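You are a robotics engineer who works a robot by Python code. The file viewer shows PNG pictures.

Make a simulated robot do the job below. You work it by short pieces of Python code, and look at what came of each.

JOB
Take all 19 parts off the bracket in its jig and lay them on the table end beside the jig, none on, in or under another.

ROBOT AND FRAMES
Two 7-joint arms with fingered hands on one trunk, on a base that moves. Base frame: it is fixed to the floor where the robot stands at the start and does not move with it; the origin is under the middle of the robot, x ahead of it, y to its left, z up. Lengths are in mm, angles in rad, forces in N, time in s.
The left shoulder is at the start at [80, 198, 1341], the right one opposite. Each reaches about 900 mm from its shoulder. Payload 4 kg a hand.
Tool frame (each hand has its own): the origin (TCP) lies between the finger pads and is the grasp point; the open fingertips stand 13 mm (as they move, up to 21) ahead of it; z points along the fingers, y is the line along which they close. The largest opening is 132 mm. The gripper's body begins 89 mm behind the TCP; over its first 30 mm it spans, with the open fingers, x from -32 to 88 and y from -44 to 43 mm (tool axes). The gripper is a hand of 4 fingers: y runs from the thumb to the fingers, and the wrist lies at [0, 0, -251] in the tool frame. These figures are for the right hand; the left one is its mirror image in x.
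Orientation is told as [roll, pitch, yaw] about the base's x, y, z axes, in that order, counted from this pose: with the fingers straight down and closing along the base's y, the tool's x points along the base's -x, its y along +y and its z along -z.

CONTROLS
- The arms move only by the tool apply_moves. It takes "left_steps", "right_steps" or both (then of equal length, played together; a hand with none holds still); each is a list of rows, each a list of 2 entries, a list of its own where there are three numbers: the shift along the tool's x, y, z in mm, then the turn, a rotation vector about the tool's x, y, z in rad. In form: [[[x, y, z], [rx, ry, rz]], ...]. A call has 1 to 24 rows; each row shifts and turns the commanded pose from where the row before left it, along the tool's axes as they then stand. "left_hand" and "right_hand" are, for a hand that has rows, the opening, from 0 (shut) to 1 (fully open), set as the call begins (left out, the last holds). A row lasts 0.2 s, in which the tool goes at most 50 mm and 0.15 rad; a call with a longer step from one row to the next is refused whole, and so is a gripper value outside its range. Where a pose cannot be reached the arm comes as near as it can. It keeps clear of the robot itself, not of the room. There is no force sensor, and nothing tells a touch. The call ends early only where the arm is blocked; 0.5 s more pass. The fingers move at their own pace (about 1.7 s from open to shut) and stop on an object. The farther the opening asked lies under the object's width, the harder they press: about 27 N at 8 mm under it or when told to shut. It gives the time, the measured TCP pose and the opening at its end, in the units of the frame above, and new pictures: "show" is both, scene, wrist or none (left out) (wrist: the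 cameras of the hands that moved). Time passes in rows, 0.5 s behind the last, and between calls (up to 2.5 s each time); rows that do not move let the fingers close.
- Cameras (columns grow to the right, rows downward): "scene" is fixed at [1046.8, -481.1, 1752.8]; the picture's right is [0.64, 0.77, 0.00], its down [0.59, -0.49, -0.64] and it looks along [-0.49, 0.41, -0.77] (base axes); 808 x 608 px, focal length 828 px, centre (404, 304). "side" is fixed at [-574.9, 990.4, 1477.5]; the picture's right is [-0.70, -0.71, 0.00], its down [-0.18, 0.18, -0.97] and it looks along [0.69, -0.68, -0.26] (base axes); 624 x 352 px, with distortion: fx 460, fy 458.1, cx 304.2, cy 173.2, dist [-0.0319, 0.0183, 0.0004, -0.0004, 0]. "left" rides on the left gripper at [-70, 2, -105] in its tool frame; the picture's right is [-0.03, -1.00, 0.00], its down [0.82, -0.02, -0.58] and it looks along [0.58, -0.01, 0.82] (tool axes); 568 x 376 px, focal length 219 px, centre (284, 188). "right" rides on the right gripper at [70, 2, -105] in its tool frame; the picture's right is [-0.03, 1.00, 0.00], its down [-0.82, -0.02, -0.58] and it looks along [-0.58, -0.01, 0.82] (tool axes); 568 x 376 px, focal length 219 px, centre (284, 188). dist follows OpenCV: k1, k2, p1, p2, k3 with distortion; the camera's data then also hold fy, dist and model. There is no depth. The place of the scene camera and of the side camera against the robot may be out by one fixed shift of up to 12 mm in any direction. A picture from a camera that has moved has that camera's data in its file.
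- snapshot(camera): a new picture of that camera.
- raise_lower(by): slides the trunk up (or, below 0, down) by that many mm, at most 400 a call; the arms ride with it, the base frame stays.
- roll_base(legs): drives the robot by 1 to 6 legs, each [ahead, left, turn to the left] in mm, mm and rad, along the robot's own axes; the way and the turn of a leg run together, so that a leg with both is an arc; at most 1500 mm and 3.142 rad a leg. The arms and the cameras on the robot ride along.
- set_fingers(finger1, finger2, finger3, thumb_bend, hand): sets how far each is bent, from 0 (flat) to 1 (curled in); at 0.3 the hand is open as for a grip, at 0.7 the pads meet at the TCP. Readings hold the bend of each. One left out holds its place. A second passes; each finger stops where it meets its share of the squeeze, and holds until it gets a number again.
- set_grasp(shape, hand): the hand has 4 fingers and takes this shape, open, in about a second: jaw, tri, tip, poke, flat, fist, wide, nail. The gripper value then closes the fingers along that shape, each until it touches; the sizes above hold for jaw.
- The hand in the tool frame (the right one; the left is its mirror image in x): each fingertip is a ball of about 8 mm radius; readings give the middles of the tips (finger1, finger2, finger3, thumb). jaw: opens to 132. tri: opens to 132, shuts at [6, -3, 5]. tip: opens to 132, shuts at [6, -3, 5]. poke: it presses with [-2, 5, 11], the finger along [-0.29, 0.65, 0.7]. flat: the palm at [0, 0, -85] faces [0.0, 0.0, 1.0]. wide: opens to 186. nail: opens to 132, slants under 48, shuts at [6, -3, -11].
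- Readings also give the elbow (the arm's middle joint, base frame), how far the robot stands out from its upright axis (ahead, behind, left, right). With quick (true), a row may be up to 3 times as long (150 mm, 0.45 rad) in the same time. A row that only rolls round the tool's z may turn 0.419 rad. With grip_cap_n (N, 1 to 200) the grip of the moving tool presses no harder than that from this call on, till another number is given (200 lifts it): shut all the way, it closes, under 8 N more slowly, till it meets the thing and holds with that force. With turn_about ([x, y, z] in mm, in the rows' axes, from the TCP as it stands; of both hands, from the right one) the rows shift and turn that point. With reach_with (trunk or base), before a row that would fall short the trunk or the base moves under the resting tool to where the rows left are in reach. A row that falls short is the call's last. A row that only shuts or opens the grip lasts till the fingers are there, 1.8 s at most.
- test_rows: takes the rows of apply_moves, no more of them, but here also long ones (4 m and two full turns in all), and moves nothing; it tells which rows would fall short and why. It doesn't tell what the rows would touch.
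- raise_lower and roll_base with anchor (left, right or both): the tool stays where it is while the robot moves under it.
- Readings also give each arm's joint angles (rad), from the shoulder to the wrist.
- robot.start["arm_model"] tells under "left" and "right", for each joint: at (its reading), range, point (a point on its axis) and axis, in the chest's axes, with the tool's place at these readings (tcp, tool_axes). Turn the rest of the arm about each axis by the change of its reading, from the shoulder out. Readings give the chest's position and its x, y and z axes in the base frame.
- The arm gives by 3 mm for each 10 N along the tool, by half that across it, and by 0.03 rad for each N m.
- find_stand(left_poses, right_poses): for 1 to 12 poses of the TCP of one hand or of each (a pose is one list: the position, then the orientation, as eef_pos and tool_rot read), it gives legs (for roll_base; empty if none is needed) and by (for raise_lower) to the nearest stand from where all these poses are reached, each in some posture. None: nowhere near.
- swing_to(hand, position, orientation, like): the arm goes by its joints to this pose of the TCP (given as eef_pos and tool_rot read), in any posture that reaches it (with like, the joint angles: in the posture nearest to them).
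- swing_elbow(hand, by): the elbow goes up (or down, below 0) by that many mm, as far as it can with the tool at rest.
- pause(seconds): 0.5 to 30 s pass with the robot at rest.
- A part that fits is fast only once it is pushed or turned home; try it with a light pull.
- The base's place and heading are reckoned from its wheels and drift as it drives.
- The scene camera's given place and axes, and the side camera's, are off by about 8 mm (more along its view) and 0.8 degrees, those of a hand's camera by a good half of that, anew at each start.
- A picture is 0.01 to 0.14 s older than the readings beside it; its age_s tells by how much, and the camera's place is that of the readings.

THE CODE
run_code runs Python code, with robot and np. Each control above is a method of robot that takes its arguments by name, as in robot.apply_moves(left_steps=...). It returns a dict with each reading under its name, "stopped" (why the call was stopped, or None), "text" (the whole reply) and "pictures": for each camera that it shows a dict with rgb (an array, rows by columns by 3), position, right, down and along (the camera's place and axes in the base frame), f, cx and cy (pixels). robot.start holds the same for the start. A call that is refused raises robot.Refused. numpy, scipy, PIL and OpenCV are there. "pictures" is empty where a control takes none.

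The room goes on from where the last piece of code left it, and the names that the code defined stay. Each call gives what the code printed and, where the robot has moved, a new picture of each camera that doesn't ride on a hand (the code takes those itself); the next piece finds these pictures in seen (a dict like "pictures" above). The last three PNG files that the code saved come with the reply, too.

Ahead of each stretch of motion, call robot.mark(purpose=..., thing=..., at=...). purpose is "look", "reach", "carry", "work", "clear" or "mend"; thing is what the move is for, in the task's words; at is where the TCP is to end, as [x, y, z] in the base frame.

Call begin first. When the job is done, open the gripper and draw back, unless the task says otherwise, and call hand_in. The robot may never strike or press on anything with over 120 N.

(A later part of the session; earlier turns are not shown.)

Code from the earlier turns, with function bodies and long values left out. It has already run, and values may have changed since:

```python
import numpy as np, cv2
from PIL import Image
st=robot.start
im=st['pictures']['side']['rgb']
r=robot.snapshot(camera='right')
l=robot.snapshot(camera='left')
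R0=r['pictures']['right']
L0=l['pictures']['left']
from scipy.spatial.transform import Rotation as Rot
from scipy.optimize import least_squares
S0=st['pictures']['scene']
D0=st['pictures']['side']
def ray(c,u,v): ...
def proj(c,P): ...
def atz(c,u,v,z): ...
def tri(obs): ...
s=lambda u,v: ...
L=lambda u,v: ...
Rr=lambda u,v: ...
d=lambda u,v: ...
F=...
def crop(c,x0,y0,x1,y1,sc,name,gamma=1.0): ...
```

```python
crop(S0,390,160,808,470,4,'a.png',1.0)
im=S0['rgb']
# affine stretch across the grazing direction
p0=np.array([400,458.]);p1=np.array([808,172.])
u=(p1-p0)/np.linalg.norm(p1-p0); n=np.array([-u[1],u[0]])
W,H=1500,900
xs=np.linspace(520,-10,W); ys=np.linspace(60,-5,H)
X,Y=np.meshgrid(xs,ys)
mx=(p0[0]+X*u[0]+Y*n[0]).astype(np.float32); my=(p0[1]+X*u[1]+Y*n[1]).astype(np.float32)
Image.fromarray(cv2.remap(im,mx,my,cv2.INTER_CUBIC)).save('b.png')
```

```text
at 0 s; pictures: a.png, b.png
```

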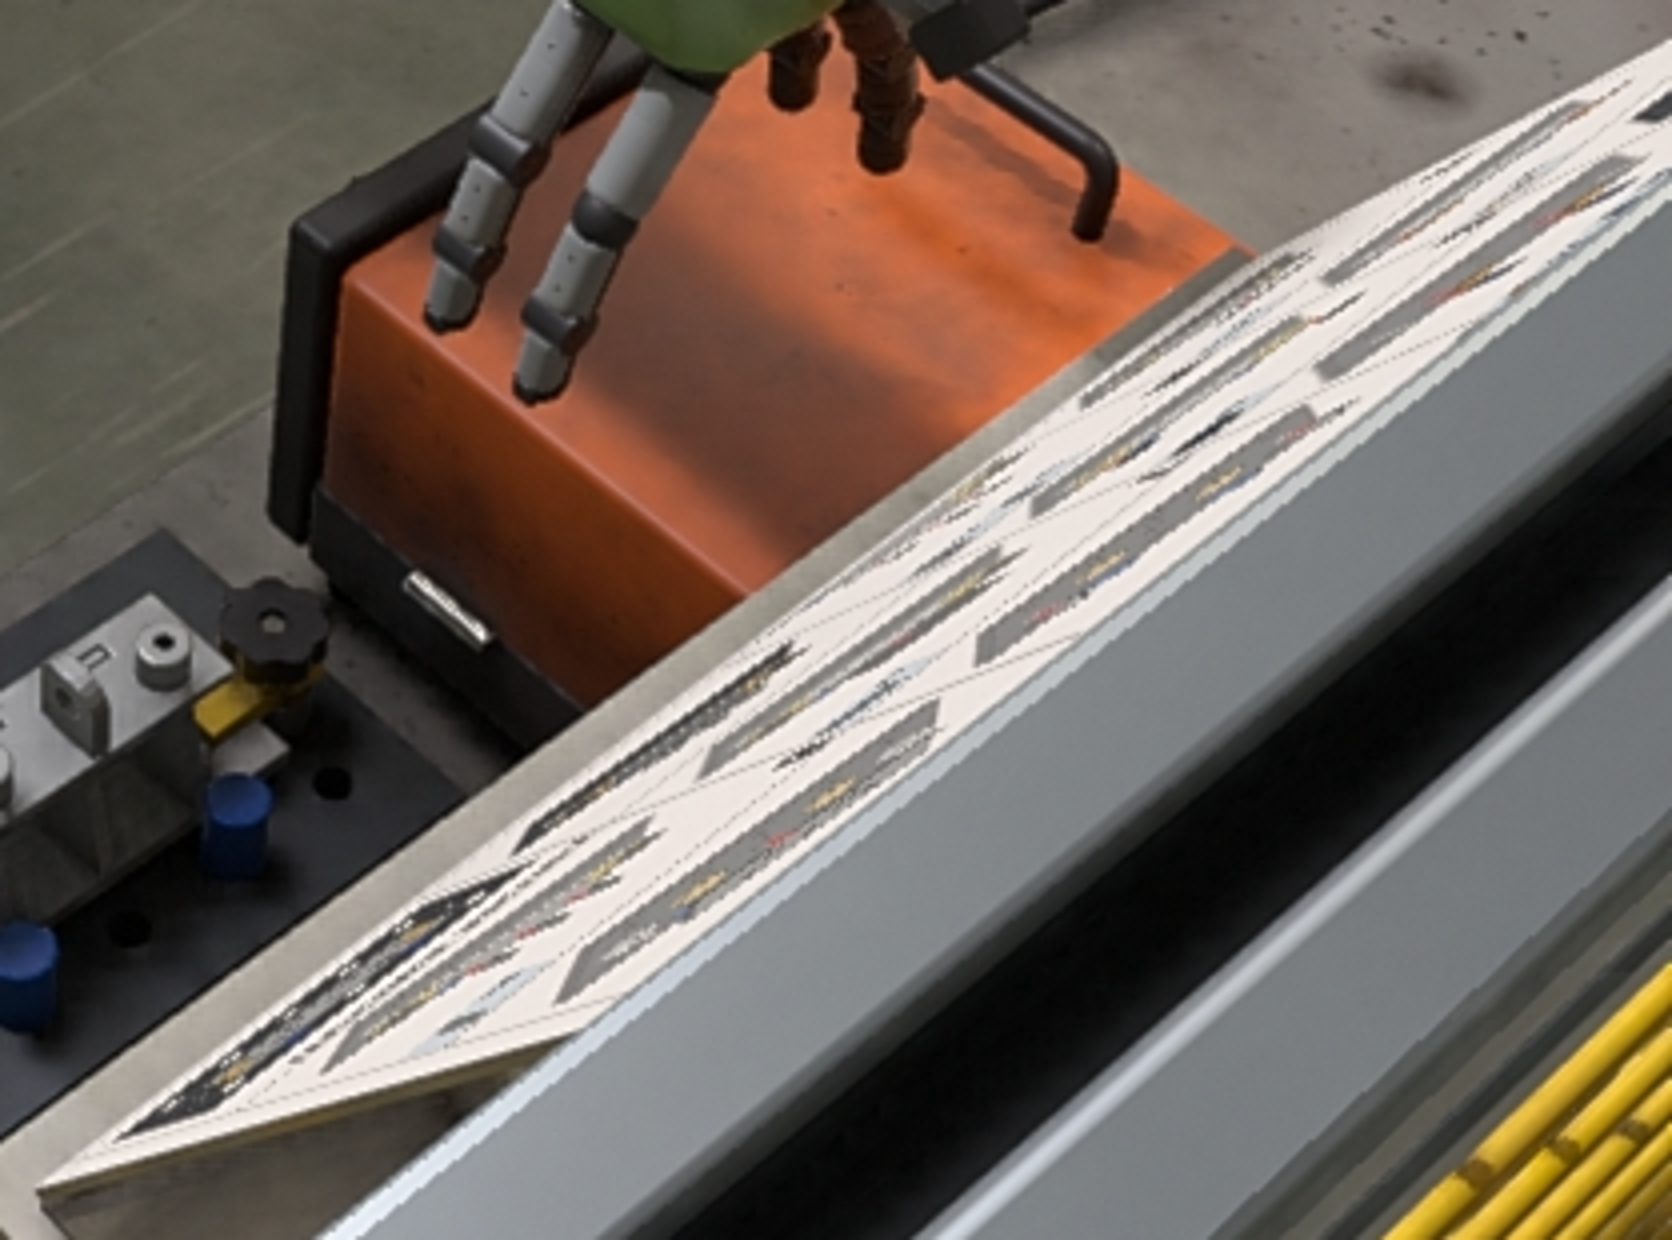

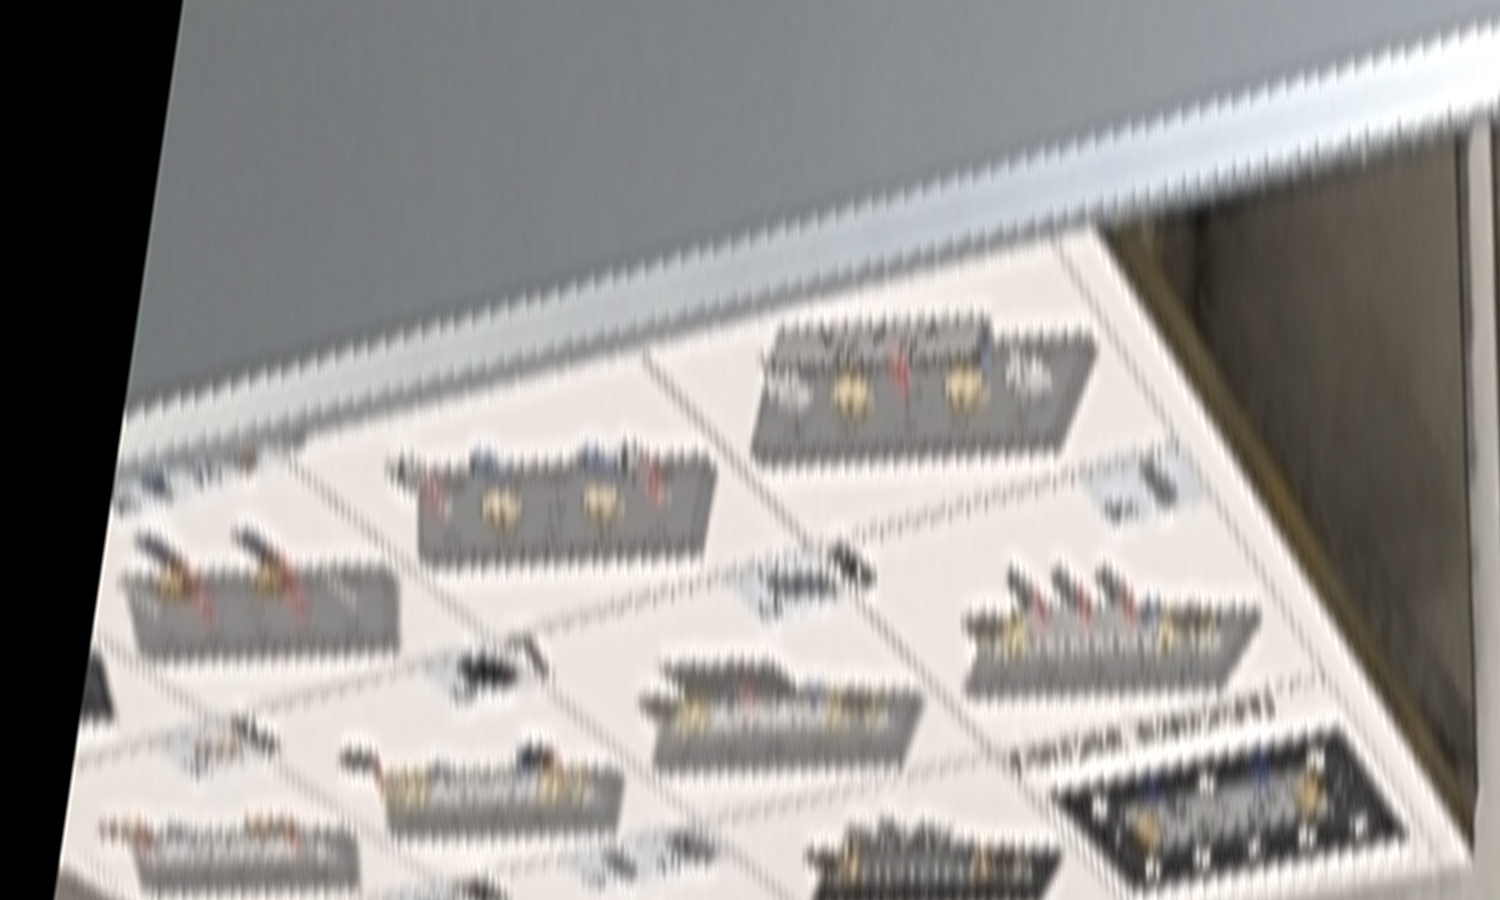

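```python
from PIL import ImageDraw
def tool_R(rot):
    return Rot.from_euler('xyz',rot).as_matrix()@np.diag([-1.,1,-1])
def tipsW(r,h):
    return np.array(r[h+'_eef_pos'])+np.array(r[h+'_fingertips'])@tool_R(r[h+'_tool_rot']).T
def view(c,x0,y0,x1,y1,sc,name,gamma=1.0,pts=None,rad=None,lines=None):
    im=c['rgb'][y0:y1,x0:x1].astype(np.float32)/255
    im=Image.fromarray((im**gamma*255).astype(np.uint8)).resize((int((x1-x0)*sc),int((y1-y0)*sc)),Image.BICUBIC)
    dr=ImageDraw.Draw(im)
    if pts is not None:
        for P in pts:
            u,v=proj(c,P); X,Y=(u-x0)*sc,(v-y0)*sc
            dr.line([X-5,Y,X+5,Y],fill=(255,0,0));dr.line([X,Y-5,X,Y+5],fill=(255,0,0))
            if rad:
                a=np.array(P)-c['position']; dist=np.linalg.norm(a); a/=dist
                e1=np.cross(a,[0.3,0.5,0.1]);e1/=np.linalg.norm(e1);e2=np.cross(a,e1)
                t=np.linspace(0,2*np.pi,40)[:,None]
                q=(proj(c,np.array(P)+rad*(np.cos(t)*e1+np.sin(t)*e2))-[x0,y0])*sc
                dr.line([tuple(z) for z in q],fill=(0,255,0))
    if lines is not None:
        for ln in lines:
            q=(proj(c,np.array(ln,float))-[x0,y0])*sc
            dr.line([tuple(z) for z in q],fill=(0,255,255))
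    if name: im.save(name)
    return im
tp=np.vstack([tipsW(st,'right'),tipsW(st,'left')])
view(S0,150,130,330,300,7,'a.png',0.7,tp,8)
view(S0,450,130,680,360,6,'b.png',0.7,tp,8)
view(R0,60,110,500,260,4,'c.png',0.7,tp[:4],8)
```

```text
at 0 s; pictures: a.png, b.png, c.png
```

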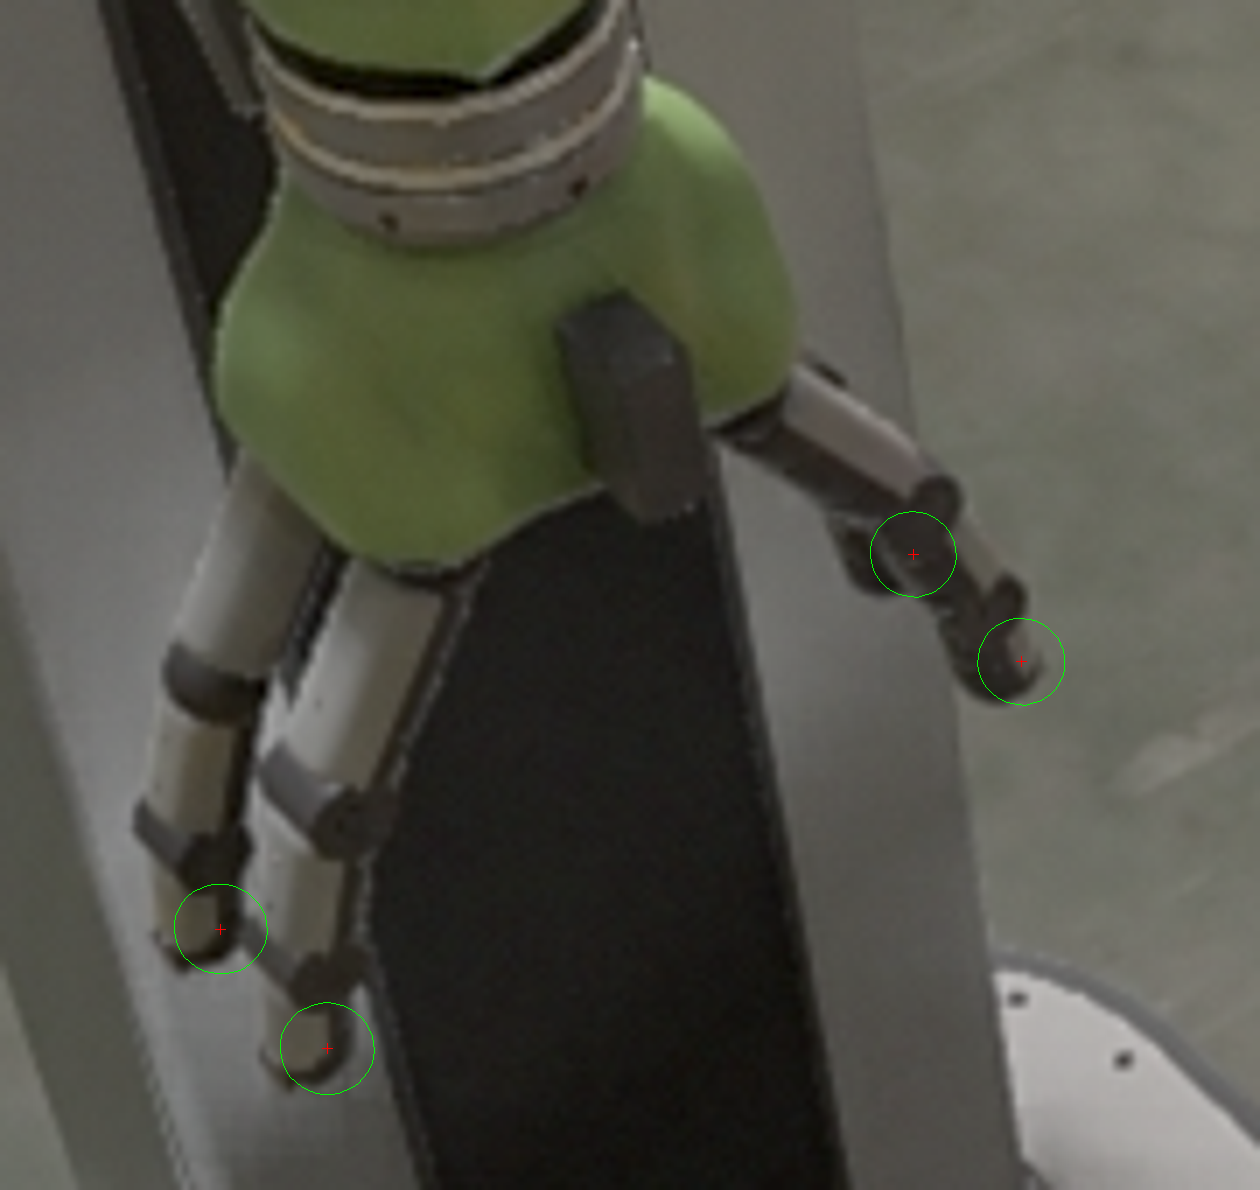

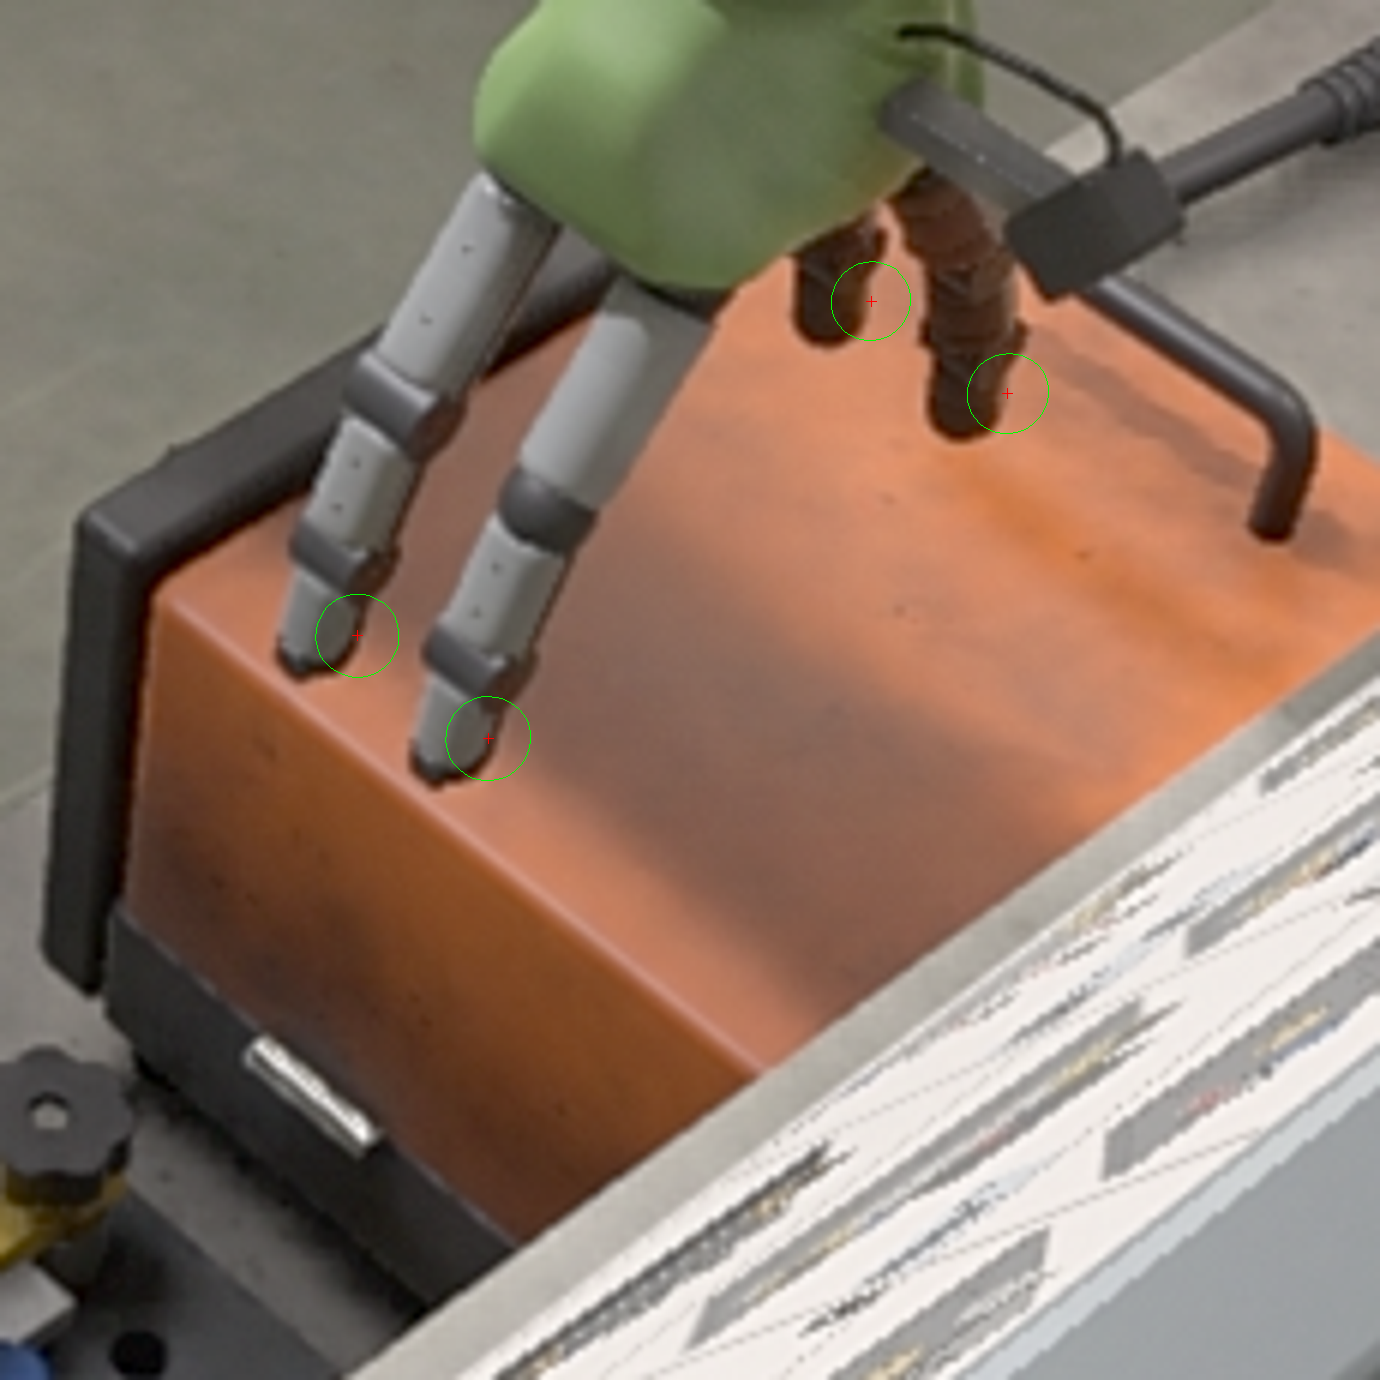

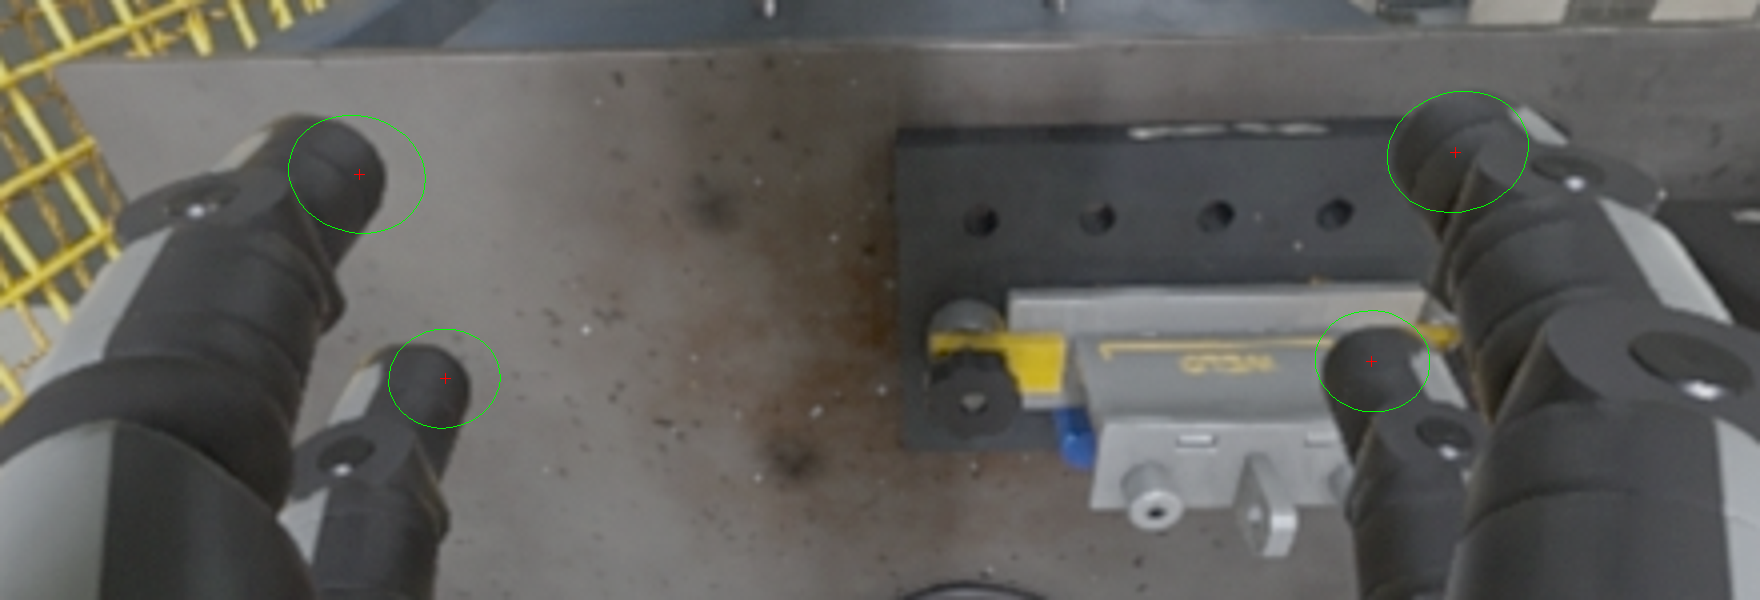

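```python
PICS={'S0':('scene',S0),'D0':('side',D0),'R0':('right',R0),'L0':('left',L0)}
OBS=[]  # (pic, name or fixed xyz, u, v, sigma)
def add(pic,x0,y0,sc,dct,sig=0.5):
    for k,(X,Y) in dct.items(): OBS.append((pic,k,x0+X/sc,y0+Y/sc,sig))
add('L0',280,85,9,{'f5':(294,280),'f3':(785,296),'f1':(1272,311),'n5':(248,712),'n4':(463,717),'pin2':(582,347),'pin1':(1112,360),'knob2':(273,579),'boss2':(686,666),'tab2':(724,723)},0.4)
add('L0',280,85,9,{'jf+':(137,92),'jf-':(1512,135),'jn+':(100,832),'tf+':(567,536),'tn+':(523,768),'bf+':(357,373),'bf-':(1243,400),'s2f':(472,478)},0.8)
add('R0',275,130,9,{'n1':(273,318),'n2':(536,312),'n3':(802,307),'n4':(1070,301),'knob1':(256,727),'boss1':(667,970),'tab1':(758,808)},0.4)
add('R0',275,130,9,{'jn-':(78,152),'jf-':(98,830),'tn-':(553,770),'tf-':(517,964),'bn-':(335,490),'s1n':(463,590),'s1f':(452,705)},0.8)
add('S0',320,295,9,{'n1':(40,810),'n2':(286,646),'f1':(427,1222),'f3':(922,875),'f5':(1378,547),'knob1':(216,880),'knob2':(1244,184),'boss1':(593,500),'boss2':(998,229),'pin1':(681,922),'pin2':(1168,584),'tab1':(594,422),'tab2':(842,264)},0.4)
add('S0',320,295,9,{'tn-':(369,516),'tf-':(556,699),'tn+':(968,119),'tf+':(1160,291),'bf-':(440,1060),'bf+':(1285,467),'bn-':(254,775),'s1n':(375,769),'s1f':(479,872),'s2f':(1110,432)},0.7)
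add('S0',270,270,5,{'jn-':(107,565),'jf-':(470,965),'jn+':(805,110)},1.0)
add('S0',0,0,1,{'tabn-':(64,514)},1.0); add('R0',0,0,3,{'tabn-':(222,378)},1.0)
add('D0',230,180,7,{'n5':(337,678),'n4':(415,645),'n3':(488,610),'n2':(559,580),'n1':(627,550),'boss1':(450,360),'pin2':(275,515),'jn-':(718,555),'jn+':(330,735),'tabn-':(1152,420)},0.7)
FIX={}
for i,n in enumerate(['r1','r2','r3','rt','l1','l2','l3','lt']): FIX[n+'_0']=tp[i]
add('R0',60,110,4,{'rt_0':(318,172),'r3_0':(415,392),'r1_0':(1461,153),'r2_0':(1378,376)},2.5)
add('S0',150,130,7,{'rt_0':(192,925),'r3_0':(302,1043),'r2_0':(995,662),'r1_0':(885,553)},1.2)
add('S0',450,130,6,{'l3_0':(315,635),'lt_0':(451,742),'l2_0':(828,309),'l1_0':(963,402)},1.2)
print(tp.round(0))
CAMS=['scene','side','right','left']
COR={c:np.zeros(6) for c in CAMS}
def fixcam(kind,c,cor=None):
    cor=COR[kind] if cor is None else cor
    M=np.array([c['right'],c['down'],c['along']],float).T
    U,_,Vt=np.linalg.svd(M);M=U@Vt
    M2=M@Rot.from_rotvec(cor[3:6]).as_matrix()
    o=dict(c); o['position']=np.array(c['position'],float)+M@cor[:3]; o['right'],o['down'],o['along']=M2.T
    return o
PT={}
LEVEL=[['n1','n2','n3','n4','n5','f1','f3','f5','jn-','jf-','jn+','jf+'],['tn-','tf-','tn+','tf+'],['bf-','bf+','bn-'],['pin1','pin2'],['boss1','boss2'],['knob1','knob2'],['s1n','s1f','s2f']]
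def BA(verbose=True,posesig=(0.5,0.002)):
    names=sorted({o[1] for o in OBS if o[1] not in FIX})
    cnt={n:[o for o in OBS if o[1]==n] for n in names}
    for n in names:
        if n not in PT:
            if len(cnt[n])>1: PT[n]=tri([(fixcam(*PICS[o[0]]),o[2],o[3]) for o in cnt[n]])[0]
            else: o=cnt[n][0]; PT[n]=atz(fixcam(*PICS[o[0]]),o[2],o[3],770)
    hp=[p for p in PICS if PICS[p][0] in('right','left')]
    idx={n:i for i,n in enumerate(names)}
    x0=np.concatenate([np.concatenate([COR[c] for c in CAMS]),np.zeros(6*len(hp)),np.concatenate([PT[n] for n in names])])
    byp={p:[o for o in OBS if o[0]==p] for p in PICS}
    def res(x,detail=False):
        cor={c:x[6*i:6*i+6] for i,c in enumerate(CAMS)}
        pe={p:x[24+6*i:30+6*i] for i,p in enumerate(hp)}
        P=x[24+6*len(hp):].reshape(-1,3); out=[];det=[]
        for p,ob in byp.items():
            if not ob: continue
            k,c=PICS[p]; cc=fixcam(k,c,cor[k]+pe.get(p,0))
            W=np.array([FIX[o[1]] if o[1] in FIX else P[idx[o[1]]] for o in ob])
            e=np.atleast_2d(proj(cc,W))-np.array([[o[2],o[3]] for o in ob])
            out.append((e/np.array([o[4] for o in ob])[:,None]).ravel())
            det+=[(p,o[1],ee.round(1)) for o,ee in zip(ob,e) if np.linalg.norm(ee)>2.2*o[4]]
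        for c in CAMS:
            sg=(10,0.012) if c in('scene','side') else (3.5,0.007)
            out.append(cor[c][:3]/sg[0]); out.append(cor[c][3:]/sg[1])
        for p in hp: out.append(pe[p][:3]/posesig[0]); out.append(pe[p][3:]/posesig[1])
        for g in LEVEL:
            z=np.array([P[idx[n],2] for n in g if n in idx])
            if len(z): out.append((z-z.mean())/0.3)
        return det if detail else np.concatenate(out)
    sol=least_squares(res,x0,x_scale='jac',loss='soft_l1',f_scale=2)
    x=sol.x
    for i,c in enumerate(CAMS): COR[c]=x[6*i:6*i+6].copy()
    P=x[24+6*len(hp):].reshape(-1,3)
    for n in names: PT[n]=P[idx[n]].copy()
    cov=np.linalg.pinv(sol.jac.T@sol.jac); sd=np.sqrt(np.diag(cov))[24+6*len(hp):].reshape(-1,3)
    if verbose:
        print('cost',sol.cost,len(sol.fun))
        for c in CAMS: print(c,COR[c][:3].round(1),COR[c][3:].round(4))
        for n in names: print(n,PT[n].round(1),sd[idx[n]].round(1))
        print(res(x,True))
BA()
```

```text
[[ 332.  -95.  994.]
 [ 368.  -96.  994.]
 [ 368. -244.  993.]
 [ 332. -244.  994.]
 [ 642.  196. 1065.]
 [ 605.  196. 1065.]
 [ 606.   47. 1065.]
 [ 641.   47. 1065.]]
cost 26.44733989416383 228
scene [ -0.4  -1.3 -10.8] [-0.0018  0.0068 -0.0011]
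side [ 2.6 -6.5  3.3] [0.0076 0.0068 0.003 ]
right [ 1.6 -1.1  5.5] [ 0.0002  0.0032 -0.0023]
left [2.8 0.3 3.7] [-0.0045 -0.0014 -0.0041]
bf+ [554.   53.6 789.7] [1.6 1.6 2.1]
bf- [ 554.3 -122.8  789.7] [1.4 1.3 2.1]
bn- [ 494.  -114.   789.7] [1.6 1.8 2.1]
boss1 [534.5 -74.8 871.6] [1.  0.9 1.5]
boss2 [534.1   5.4 871.5] [1.2 1.1 1.6]
f1 [ 565.5 -134.8  769.4] [1.2 1.1 1.9]
f3 [565.9 -34.6 769.4] [1.2 1.2 1.9]
f5 [565.6  65.4 769.3] [1.3 1.4 1.9]
jf+ [601.1  99.6 769.3] [1.8 2.  1.9]
jf- [ 600.8 -169.   769.3] [1.4 1.4 1.9]
jn+ [431.6  99.6 769.3] [2.  1.9 1.9]
jn- [ 432.2 -169.9  769.3] [1.5 1.4 1.9]
knob1 [ 523.8 -140.   820.8] [1.1 1.  1.7]
knob2 [523.6  70.3 820.7] [1.4 1.4 1.8]
n1 [ 466.3 -134.7  769.4] [1.2 1.1 1.9]
n2 [466.1 -84.8 769.4] [1.3 1.1 1.9]
n3 [466.2 -34.5 769.4] [1.5 1.4 1.9]
n4 [465.9  15.8 769.4] [1.4 1.4 1.9]
n5 [465.8  65.9 769.4] [1.7 1.6 1.9]
pin1 [566.9 -85.2 805.9] [1.2 1.1 1.9]
pin2 [566.8  14.9 805.8] [1.3 1.2 1.9]
s1f [536.7 -99.9 799.4] [1.5 1.3 2.1]
s1n [ 510.4 -100.1  799.3] [1.5 1.3 2.1]
s2f [536.2  30.6 799.4] [1.6 1.5 2.1]
tab1 [513.7 -58.2 855.3] [1.1 1.  1.6]
tab2 [515.1  -9.6 856.5] [1.3 1.1 1.9]
tabn- [ 398.  -510.9  748.4] [1.9 1.9 2.6]
tf+ [550.   25.4 855.1] [1.4 1.4 1.7]
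tf- [550.1 -94.9 855.2] [1.3 1.2 1.7]
tn+ [504.5  25.3 855.1] [1.5 1.4 1.7]
tn- [505.1 -94.5 855.1] [1.3 1.2 1.7]
[('R0', 'bn-', array([5.6, 0.7]))]
at 0 s; pictures: none, as the robot has not moved
```

```python
OBS[:]=[o for o in OBS if not(o[0]=='S0' and o[1]=='bn-')]
C=lambda p:fixcam(*PICS[p])
cS,cD,cR,cL=C('S0'),C('D0'),C('R0'),C('L0')
print('welder frame corner',tri([(cS,450+92/6,130+518/6),(cL,822/3,664/3)]))
print('welder orange corner',tri([(cS,450+165/6,130+597/6),(cL,822/3,620/3)]))
print('latch',tri([(cS,450+262/6,130+1045/6),(cL,842/3,415/3)]),tri([(cS,450+375/6,130+1140/6),(cL,842/3,350/3)]))
print('handle foot',tri([(cS,450+1272/6,130+530/6),(cL,175/3,255/3)]))
print('sheet corner',[atz(cS,400,458,z).round() for z in (1050,1100,1150)],[atz(cS,380,454,z).round() for z in (1050,1100,1150)])
print('shelf +y corner',[atz(cD,195.5,158.9,z).round() for z in (1050,1100,1150)])
for n,(u,v) in {'cable apex':(905,770),'cable l':(800,860),'cable r':(1000,850),'clamp plate':(690,867),'clamp plate2':(545,870),'table edge n':(600,371),'table far':(850,915),'table side':(520,890)}.items(): print(n,atz(cR,u/3,v/3,750).round())
print(atz(cS,118,606,749).round(), atz(cL,1385/3,12/3,752).round())
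print('lug',tri([(cR,275+935/9,130+1070/9),(cS,320+825/9,295+330/9)]),tri([(cR,275+950/9,130+1005/9),(cS,320+770/9,295+275/9)]))
def ortho(c,z,x0,x1,y0,y1,sc,name=None,gamma=0.8,step=10,grid=True):
    # picture right = -y ... as the robot sees it: up = +x
    ys=y1-(np.arange(int((y1-y0)*sc))+.5)/sc; xs=x1-(np.arange(int((x1-x0)*sc))+.5)/sc
    Y,X=np.meshgrid(ys,xs); q=proj(c,np.stack([X.ravel(),Y.ravel(),np.full(X.size,z)],1))-0.5
    im=cv2.remap(c['rgb'],q[:,0].reshape(X.shape).astype(np.float32),q[:,1].reshape(X.shape).astype(np.float32),cv2.INTER_CUBIC)
    im=Image.fromarray(((im/255.)**gamma*255).astype(np.uint8)); dr=ImageDraw.Draw(im)
    if grid:
        for x in range(int(np.ceil(x0/step))*step,int(x1)+1,step):
            dr.text((2,(x1-x)*sc-5),str(x),fill=(255,255,0))
            for y in range(int(np.ceil(y0/step))*step,int(y1)+1,step):
                a,b=(y1-y)*sc,(x1-x)*sc; dr.line([a-2,b,a+2,b],fill=(255,0,0)); dr.line([a,b-2,a,b+2],fill=(255,0,0))
        for y in range(int(np.ceil(y0/step))*step,int(y1)+1,step): dr.text(((y1-y)*sc-8,2),str(y),fill=(255,255,0))
    if name: im.save(name)
    return im
ortho(cR,749,350,1050,-560,150,1.6,'a.png',step=50)
ortho(cS,749,350,1050,-560,150,1.6,'b.png',step=50)
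```

```text
welder frame corner (array([463.8, 129.3, 939.8]), [0.4, 0.4])
welder orange corner (array([489. , 129.2, 934.5]), [0.8, 0.8])
latch (array([543.6, 122.7, 823.9]), [0.7, 0.7]) (array([580.8, 123.7, 822.8]), [0.4, 0.4])
handle foot (array([640. , 349.6, 930.7]), [0.4, 0.4])
sheet corner [array([ 747., -229., 1050.]), array([ 768., -247., 1100.]), array([ 789., -265., 1150.])] [array([ 731., -241., 1050.]), array([ 753., -258., 1100.]), array([ 776., -275., 1150.])]
shelf +y corner [array([1119.,  -50., 1050.]), array([ 923.,   70., 1100.]), array([ 728.,  189., 1150.])]
cable apex [ 738. -133.  750.]
cable l [ 870. -229.  750.]
cable r [858. -40. 750.]
clamp plate [ 880. -335.  750.]
clamp plate2 [ 882. -476.  750.]
table edge n [ 397. -305.  750.]
table far [ 974. -184.  750.]
table side [ 917. -511.  750.]
[ 553. -514.  749.] [ 731. -138.  752.]
lug (array([541.2, -35.1, 887.6]), [0.8, 0.8]) (array([527.5, -34.7, 886.2]), [0.2, 0.2])
at 0 s; pictures: a.png, b.png
```

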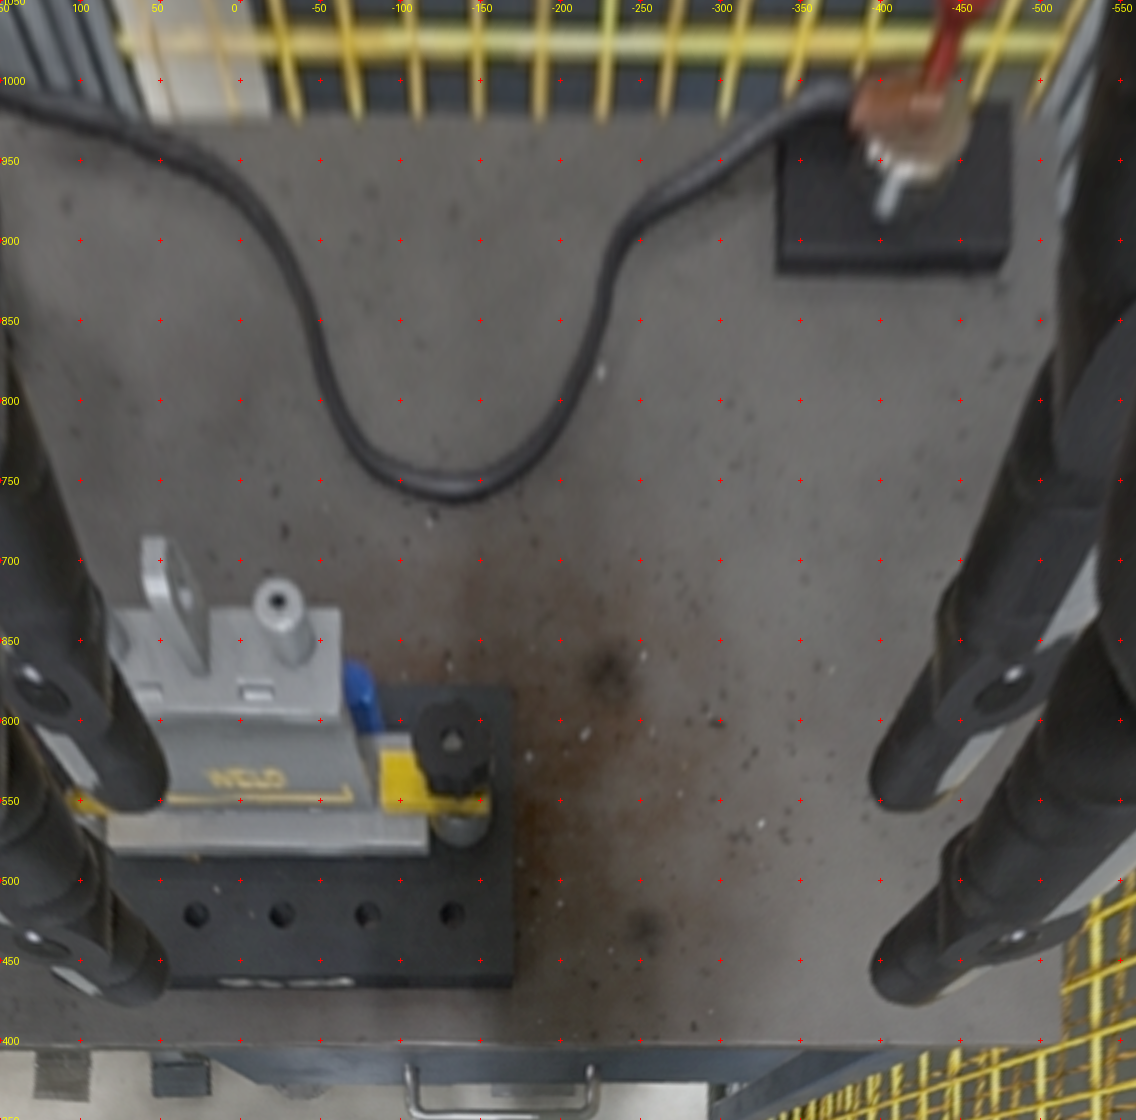

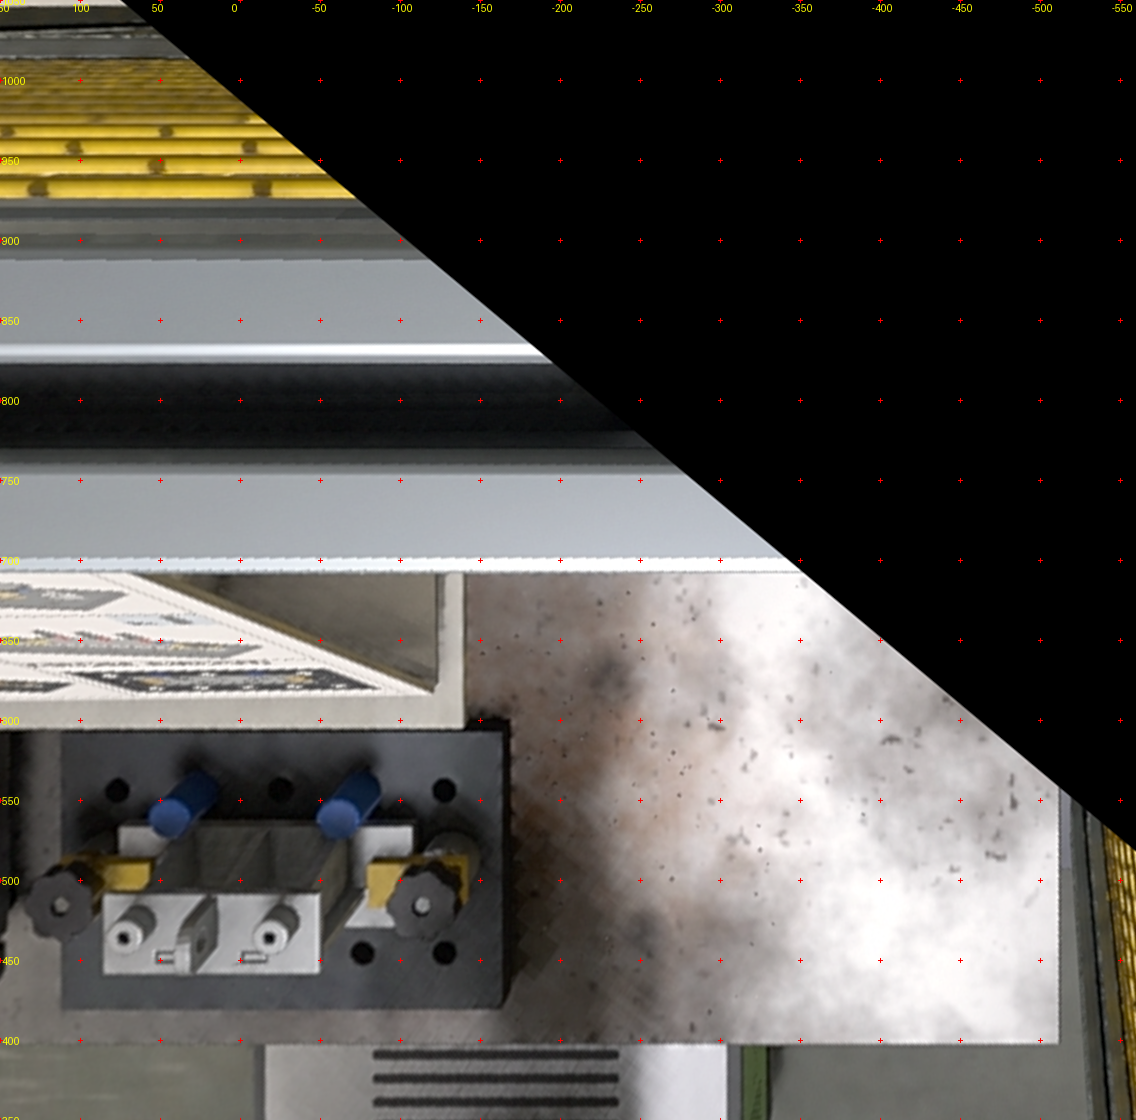

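```python
def rows_between(p0,R0_,p1,R1_):
    return [list(map(float,R0_.T@(np.array(p1,float)-p0))),list(map(float,Rot.from_matrix(R0_.T@R1_).as_rotvec()))]
def test(poses,p0=None,rot0=None):
    p=np.array(st['right_eef_pos'] if p0 is None else p0,float);R=tool_R(st['right_tool_rot'] if rot0 is None else rot0);rows=[]
    for q in poses:
        R1=tool_R(q[3:]);rows.append(rows_between(p,R,q[:3],R1));p=np.array(q[:3],float);R=R1
    return robot.test_rows(right_steps=rows)['text']
print(test([[525,-35,930,0,0,0],[525,-35,870,0,0,0],[524,70,812,0,0,0],[567,15,780,0,0,0],[650,-250,755,0,0,0],[650,-450,755,0,0,0],[440,-450,755,0,0,0],[440,-220,755,0,0,0]]))
for y in (-1.57,1.57): print(y,test([[525,-35,930,0,0,y],[524,70,812,0,0,y],[524,70,775,0,0,y],[650,-250,755,0,0,y],[650,-450,755,0,0,y],[440,-450,755,0,0,y]]))
print(robot.find_stand(right_poses=[[524,70,775,0,0,0],[567,15,780,0,0,0],[670,-250,755,0,0,0],[670,-450,755,0,0,0],[440,-450,755,0,0,0],[525,-35,930,0,0,0]])['text'])
```

```text
right hand would fall short: row 5, 6, 7 (row 5: the arm is stretched; short by 36.0 mm and 0.0 rad; another posture of the arm reaches the last pose; with reach_with the robot looks for a place from which the rows are in reach)
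right fingertips at the last pose, as now bent (base frame): [[421.0, -146.0, 751.0], [457.0, -146.0, 751.0], [457.0, -294.0, 751.0], [421.0, -294.0, 751.0]]
-1.57 right hand would fall short: row 3, 4, 5, 6 (row 3: joint 7 at its end (1 is at the shoulder); short by 34.0 mm and 0.0 rad; another posture of the arm reaches the last pose; with reach_with the robot looks for a place from which the rows are in reach)
right fingertips at the last pose, as now bent (base frame): [[513.0, -432.0, 751.0], [513.0, -468.0, 751.0], [365.0, -468.0, 751.0], [365.0, -432.0, 751.0]]
1.57 right hand would fall short: row 4, 5, 6 (row 4: the arm is stretched; short by 33.0 mm and 0.0 rad; another posture of the arm reaches the last pose; with reach_with the robot looks for a place from which the rows are in reach)
right fingertips at the last pose, as now bent (base frame): [[366.0, -468.0, 751.0], [366.0, -432.0, 751.0], [514.0, -432.0, 751.0], [514.0, -468.0, 751.0]]
legs: [[225.0, -75.0, 0.0]]
by: 0.0
at 0 s; pictures: scene, side
```

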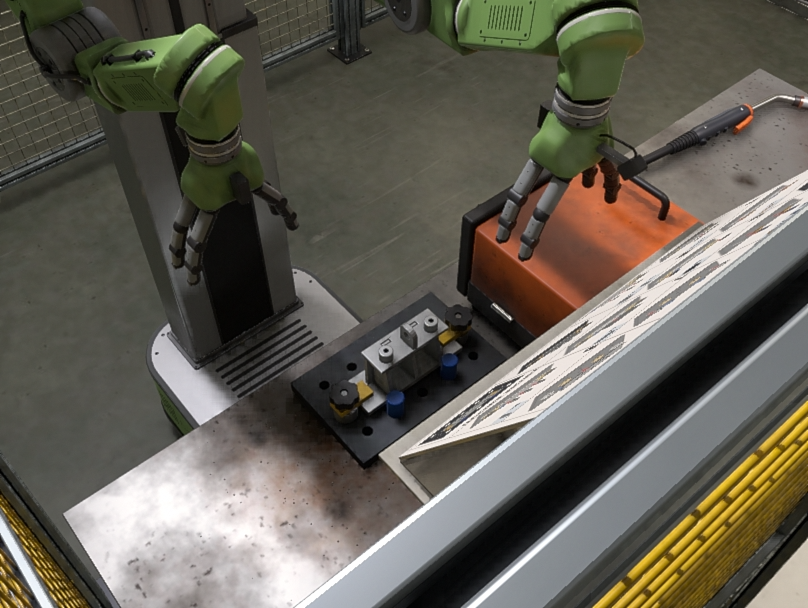

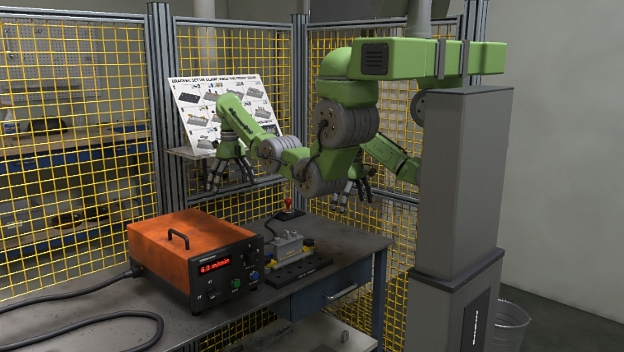

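```python
AM=st['arm_model']
def fk(h,q,chest=np.array([2.9,-0.6,1340.9]),pts=False):
    m=AM[h];R=np.eye(3);t=np.zeros(3);P=[]
    for i in range(7):
        a=np.array(m['axis'][i]);a/=np.linalg.norm(a);p=np.array(m['point'][i])
        P.append(R@p+t+chest)
        Ri=Rot.from_rotvec(a*(q[i]-m['at'][i])).as_matrix()
        t=R@(p-Ri@p)+t;R=R@Ri
    tcp=R@np.array(m['tcp'])+t+chest; Rt=R@np.array(m['tool_axes']).T
    return (tcp,Rt,np.array(P)) if pts else (tcp,Rt)
def ik(h,p,R,q0,dz=0,w=1.0):
    rg=np.array(AM[h]['range']);ch=np.array([2.9,-0.6,1340.9+dz]);q0=np.clip(np.array(q0,float),rg[:,0]+.031,rg[:,1]-.031)
    def f(q):
        a,B=fk(h,q,ch);return np.concatenate([a-p,300*Rot.from_matrix(B@R.T).as_rotvec(),w*(q-q0)])
    s_=least_squares(f,q0,bounds=(rg[:,0]+.03,rg[:,1]-.03));e=f(s_.x)
    return s_.x,np.linalg.norm(e[:3]),np.linalg.norm(e[3:6])/300
q0=AM['right']['at']
for dz in (0,-100,-150,-200):
    print('dz',dz)
    for P in ([525,-35,930],[524,70,812],[524,70,775],[567,15,780],[524,-140,812],[650,-250,755],[650,-450,755],[440,-450,755],[440,-220,755]):
        q,e,er=ik('right',np.array(P,float),tool_R([0,0,0]),q0,dz)
        pts=fk('right',q,np.array([2.9,-0.6,1340.9+dz]),True)[2]
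        print(P,q.round(2),round(e,1),round(er,3),'elbow',pts[3].round(),pts[2].round())
```

```text
dz 0
[525, -35, 930] [-0.35  0.09  0.9   0.93  2.17  2.48  0.95] 0.0 0.0 elbow [ 244. -138. 1111.] [  94. -193. 1174.]
[524, 70, 812] [-0.54  0.38  0.5   0.68  2.54  1.88  1.51] 0.0 0.0 elbow [ 263.  -87. 1105.] [ 133. -166. 1185.]
[524, 70, 775] [-0.54  0.45  0.38  0.61  2.61  1.73  1.59] 0.0 0.0 elbow [ 269.  -84. 1103.] [ 142. -160. 1190.]
[567, 15, 780] [-0.41  0.53  0.32  0.56  2.62  1.7   1.46] 0.0 0.0 elbow [ 296. -104. 1113.] [ 158. -164. 1196.]
[524, -140, 812] [-0.13 -0.01  0.78  0.88  2.47  2.02  1.03] 0.0 0.0 elbow [ 220. -180. 1077.] [  78. -198. 1173.]
[650, -250, 755] [ 0.09  1.03 -0.21  0.33  2.77  1.33  1.1 ] 10.7 0.025 elbow [ 371. -224. 1168.] [ 224. -211. 1255.]
[650, -450, 755] [ 0.42  1.06 -0.21  0.33  2.79  1.28  0.8 ] 40.6 0.093 elbow [ 351. -318. 1175.] [ 214. -257. 1259.]
[440, -450, 755] [0.61 0.01 0.7  0.77 2.58 1.79 0.4 ] 0.0 0.0 elbow [ 194. -277. 1069.] [  82. -199. 1173.]
[440, -220, 755] [ 0.06 -0.35  0.86  1.01  2.55  1.85  0.92] 0.0 0.0 elbow [ 137. -201. 1055.] [  23. -194. 1183.]
dz -100
[525, -35, 930] [-0.35  0.09  1.26  0.71  1.87  2.83  0.65] 0.0 0.0 elbow [ 256. -134. 1072.] [  94. -193. 1074.]
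[524, 70, 812] [-0.54  0.32  0.7   0.81  2.31  2.29  1.28] 0.0 0.0 elbow [ 263.  -88. 1023.] [ 125. -171. 1082.]
[524, 70, 775] [-0.54  0.32  0.63  0.77  2.4   2.14  1.37] 0.0 0.0 elbow [ 261.  -89. 1015.] [ 126. -170. 1082.]
[567, 15, 780] [-0.41  0.39  0.6   0.72  2.41  2.12  1.25] 0.0 0.0 elbow [ 286. -108. 1024.] [ 139. -172. 1086.]
[524, -140, 812] [-0.13 -0.05  0.97  0.97  2.21  2.43  0.77] 0.0 0.0 elbow [ 226. -179. 1001.] [  72. -199. 1074.]
[650, -250, 755] [0.09 0.69 0.32 0.52 2.55 1.86 0.89] 0.0 0.0 elbow [ 348. -222. 1053.] [ 187. -208. 1112.]
[650, -450, 755] [ 0.42  1.2  -0.21  0.33  2.69  1.54  0.7 ] 11.9 0.031 elbow [ 370. -326. 1120.] [ 223. -261. 1181.]
[440, -450, 755] [ 0.61 -0.1   0.95  0.89  2.39  2.16  0.2 ] 0.0 0.0 elbow [ 189. -274.  990.] [  66. -188. 1074.]
[440, -220, 755] [ 0.06 -0.45  1.07  1.17  2.33  2.25  0.7 ] 0.0 0.0 elbow [ 135. -201.  974.] [   8. -193. 1090.]
dz -150
[525, -35, 930] [-0.35  0.13  1.51  0.42  1.87  2.83  0.65] 0.0 0.0 elbow [ 256. -134. 1072.] [ 100. -191. 1025.]
[524, 70, 812] [-0.54  0.33  0.77  0.84  2.15  2.52  1.12] 0.0 0.0 elbow [269. -84. 988.] [ 127. -170. 1032.]
[524, 70, 775] [-0.54  0.32  0.72  0.82  2.27  2.35  1.24] 0.0 0.0 elbow [264. -87. 977.] [ 125. -171. 1032.]
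[567, 15, 780] [-0.41  0.38  0.68  0.77  2.29  2.32  1.13] 0.0 0.0 elbow [ 289. -107.  986.] [ 138. -173. 1036.]
[524, -140, 812] [-0.13 -0.05  1.09  0.95  2.03  2.66  0.59] 0.0 0.0 elbow [ 234. -178.  970.] [  72. -199. 1024.]
[650, -250, 755] [0.09 0.63 0.46 0.58 2.45 2.06 0.78] 0.0 0.0 elbow [ 344. -222. 1010.] [ 179. -207. 1056.]
[650, -450, 755] [ 0.42  1.27 -0.2   0.33  2.63  1.68  0.65] 1.9 0.005 elbow [ 377. -329. 1093.] [ 227. -263. 1141.]
[440, -450, 755] [ 0.61 -0.13  1.08  0.9   2.26  2.35  0.08] 0.0 0.0 elbow [ 192. -276.  956.] [  63. -185. 1025.]
[440, -220, 755] [ 0.06 -0.47  1.18  1.2   2.18  2.47  0.55] 0.0 0.0 elbow [ 141. -202.  938.] [   4. -193. 1042.]
dz -200
[525, -35, 930] [-0.35  0.28  1.63  0.14  1.87  2.83  0.65] 6.5 0.002 elbow [ 262. -132. 1070.] [ 124. -182.  980.]
[524, 70, 812] [-0.54  0.36  0.84  0.83  1.93  2.77  0.9 ] 0.0 0.0 elbow [277. -79. 958.] [ 131. -167.  984.]
[524, 70, 775] [-0.54  0.34  0.78  0.84  2.1   2.58  1.07] 0.0 0.0 elbow [271. -83. 942.] [ 128. -169.  983.]
[567, 15, 780] [-0.41  0.4   0.75  0.79  2.13  2.54  0.97] 0.0 0.0 elbow [ 295. -104.  953.] [ 141. -171.  987.]
[524, -140, 812] [-0.13 -0.06  1.3   0.81  1.87  2.83  0.43] 0.0 0.0 elbow [ 239. -177.  954.] [  70. -199.  974.]
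[650, -250, 755] [0.09 0.62 0.56 0.62 2.33 2.25 0.67] 0.0 0.0 elbow [ 346. -222.  974.] [ 177. -207. 1005.]
[650, -450, 755] [0.42 1.07 0.12 0.41 2.5  1.96 0.51] 0.1 0.0 elbow [ 370. -326. 1032.] [ 215. -258. 1061.]
[440, -450, 755] [ 0.61 -0.14  1.22  0.86  2.13  2.54 -0.05] 0.0 0.0 elbow [ 197. -279.  928.] [  61. -184.  975.]
[440, -220, 755] [ 0.06 -0.51  1.36  1.15  2.01  2.68  0.38] 0.0 0.0 elbow [ 149. -202.  911.] [  -1. -193.  994.]
at 0 s; pictures: none, as the robot has not moved
```

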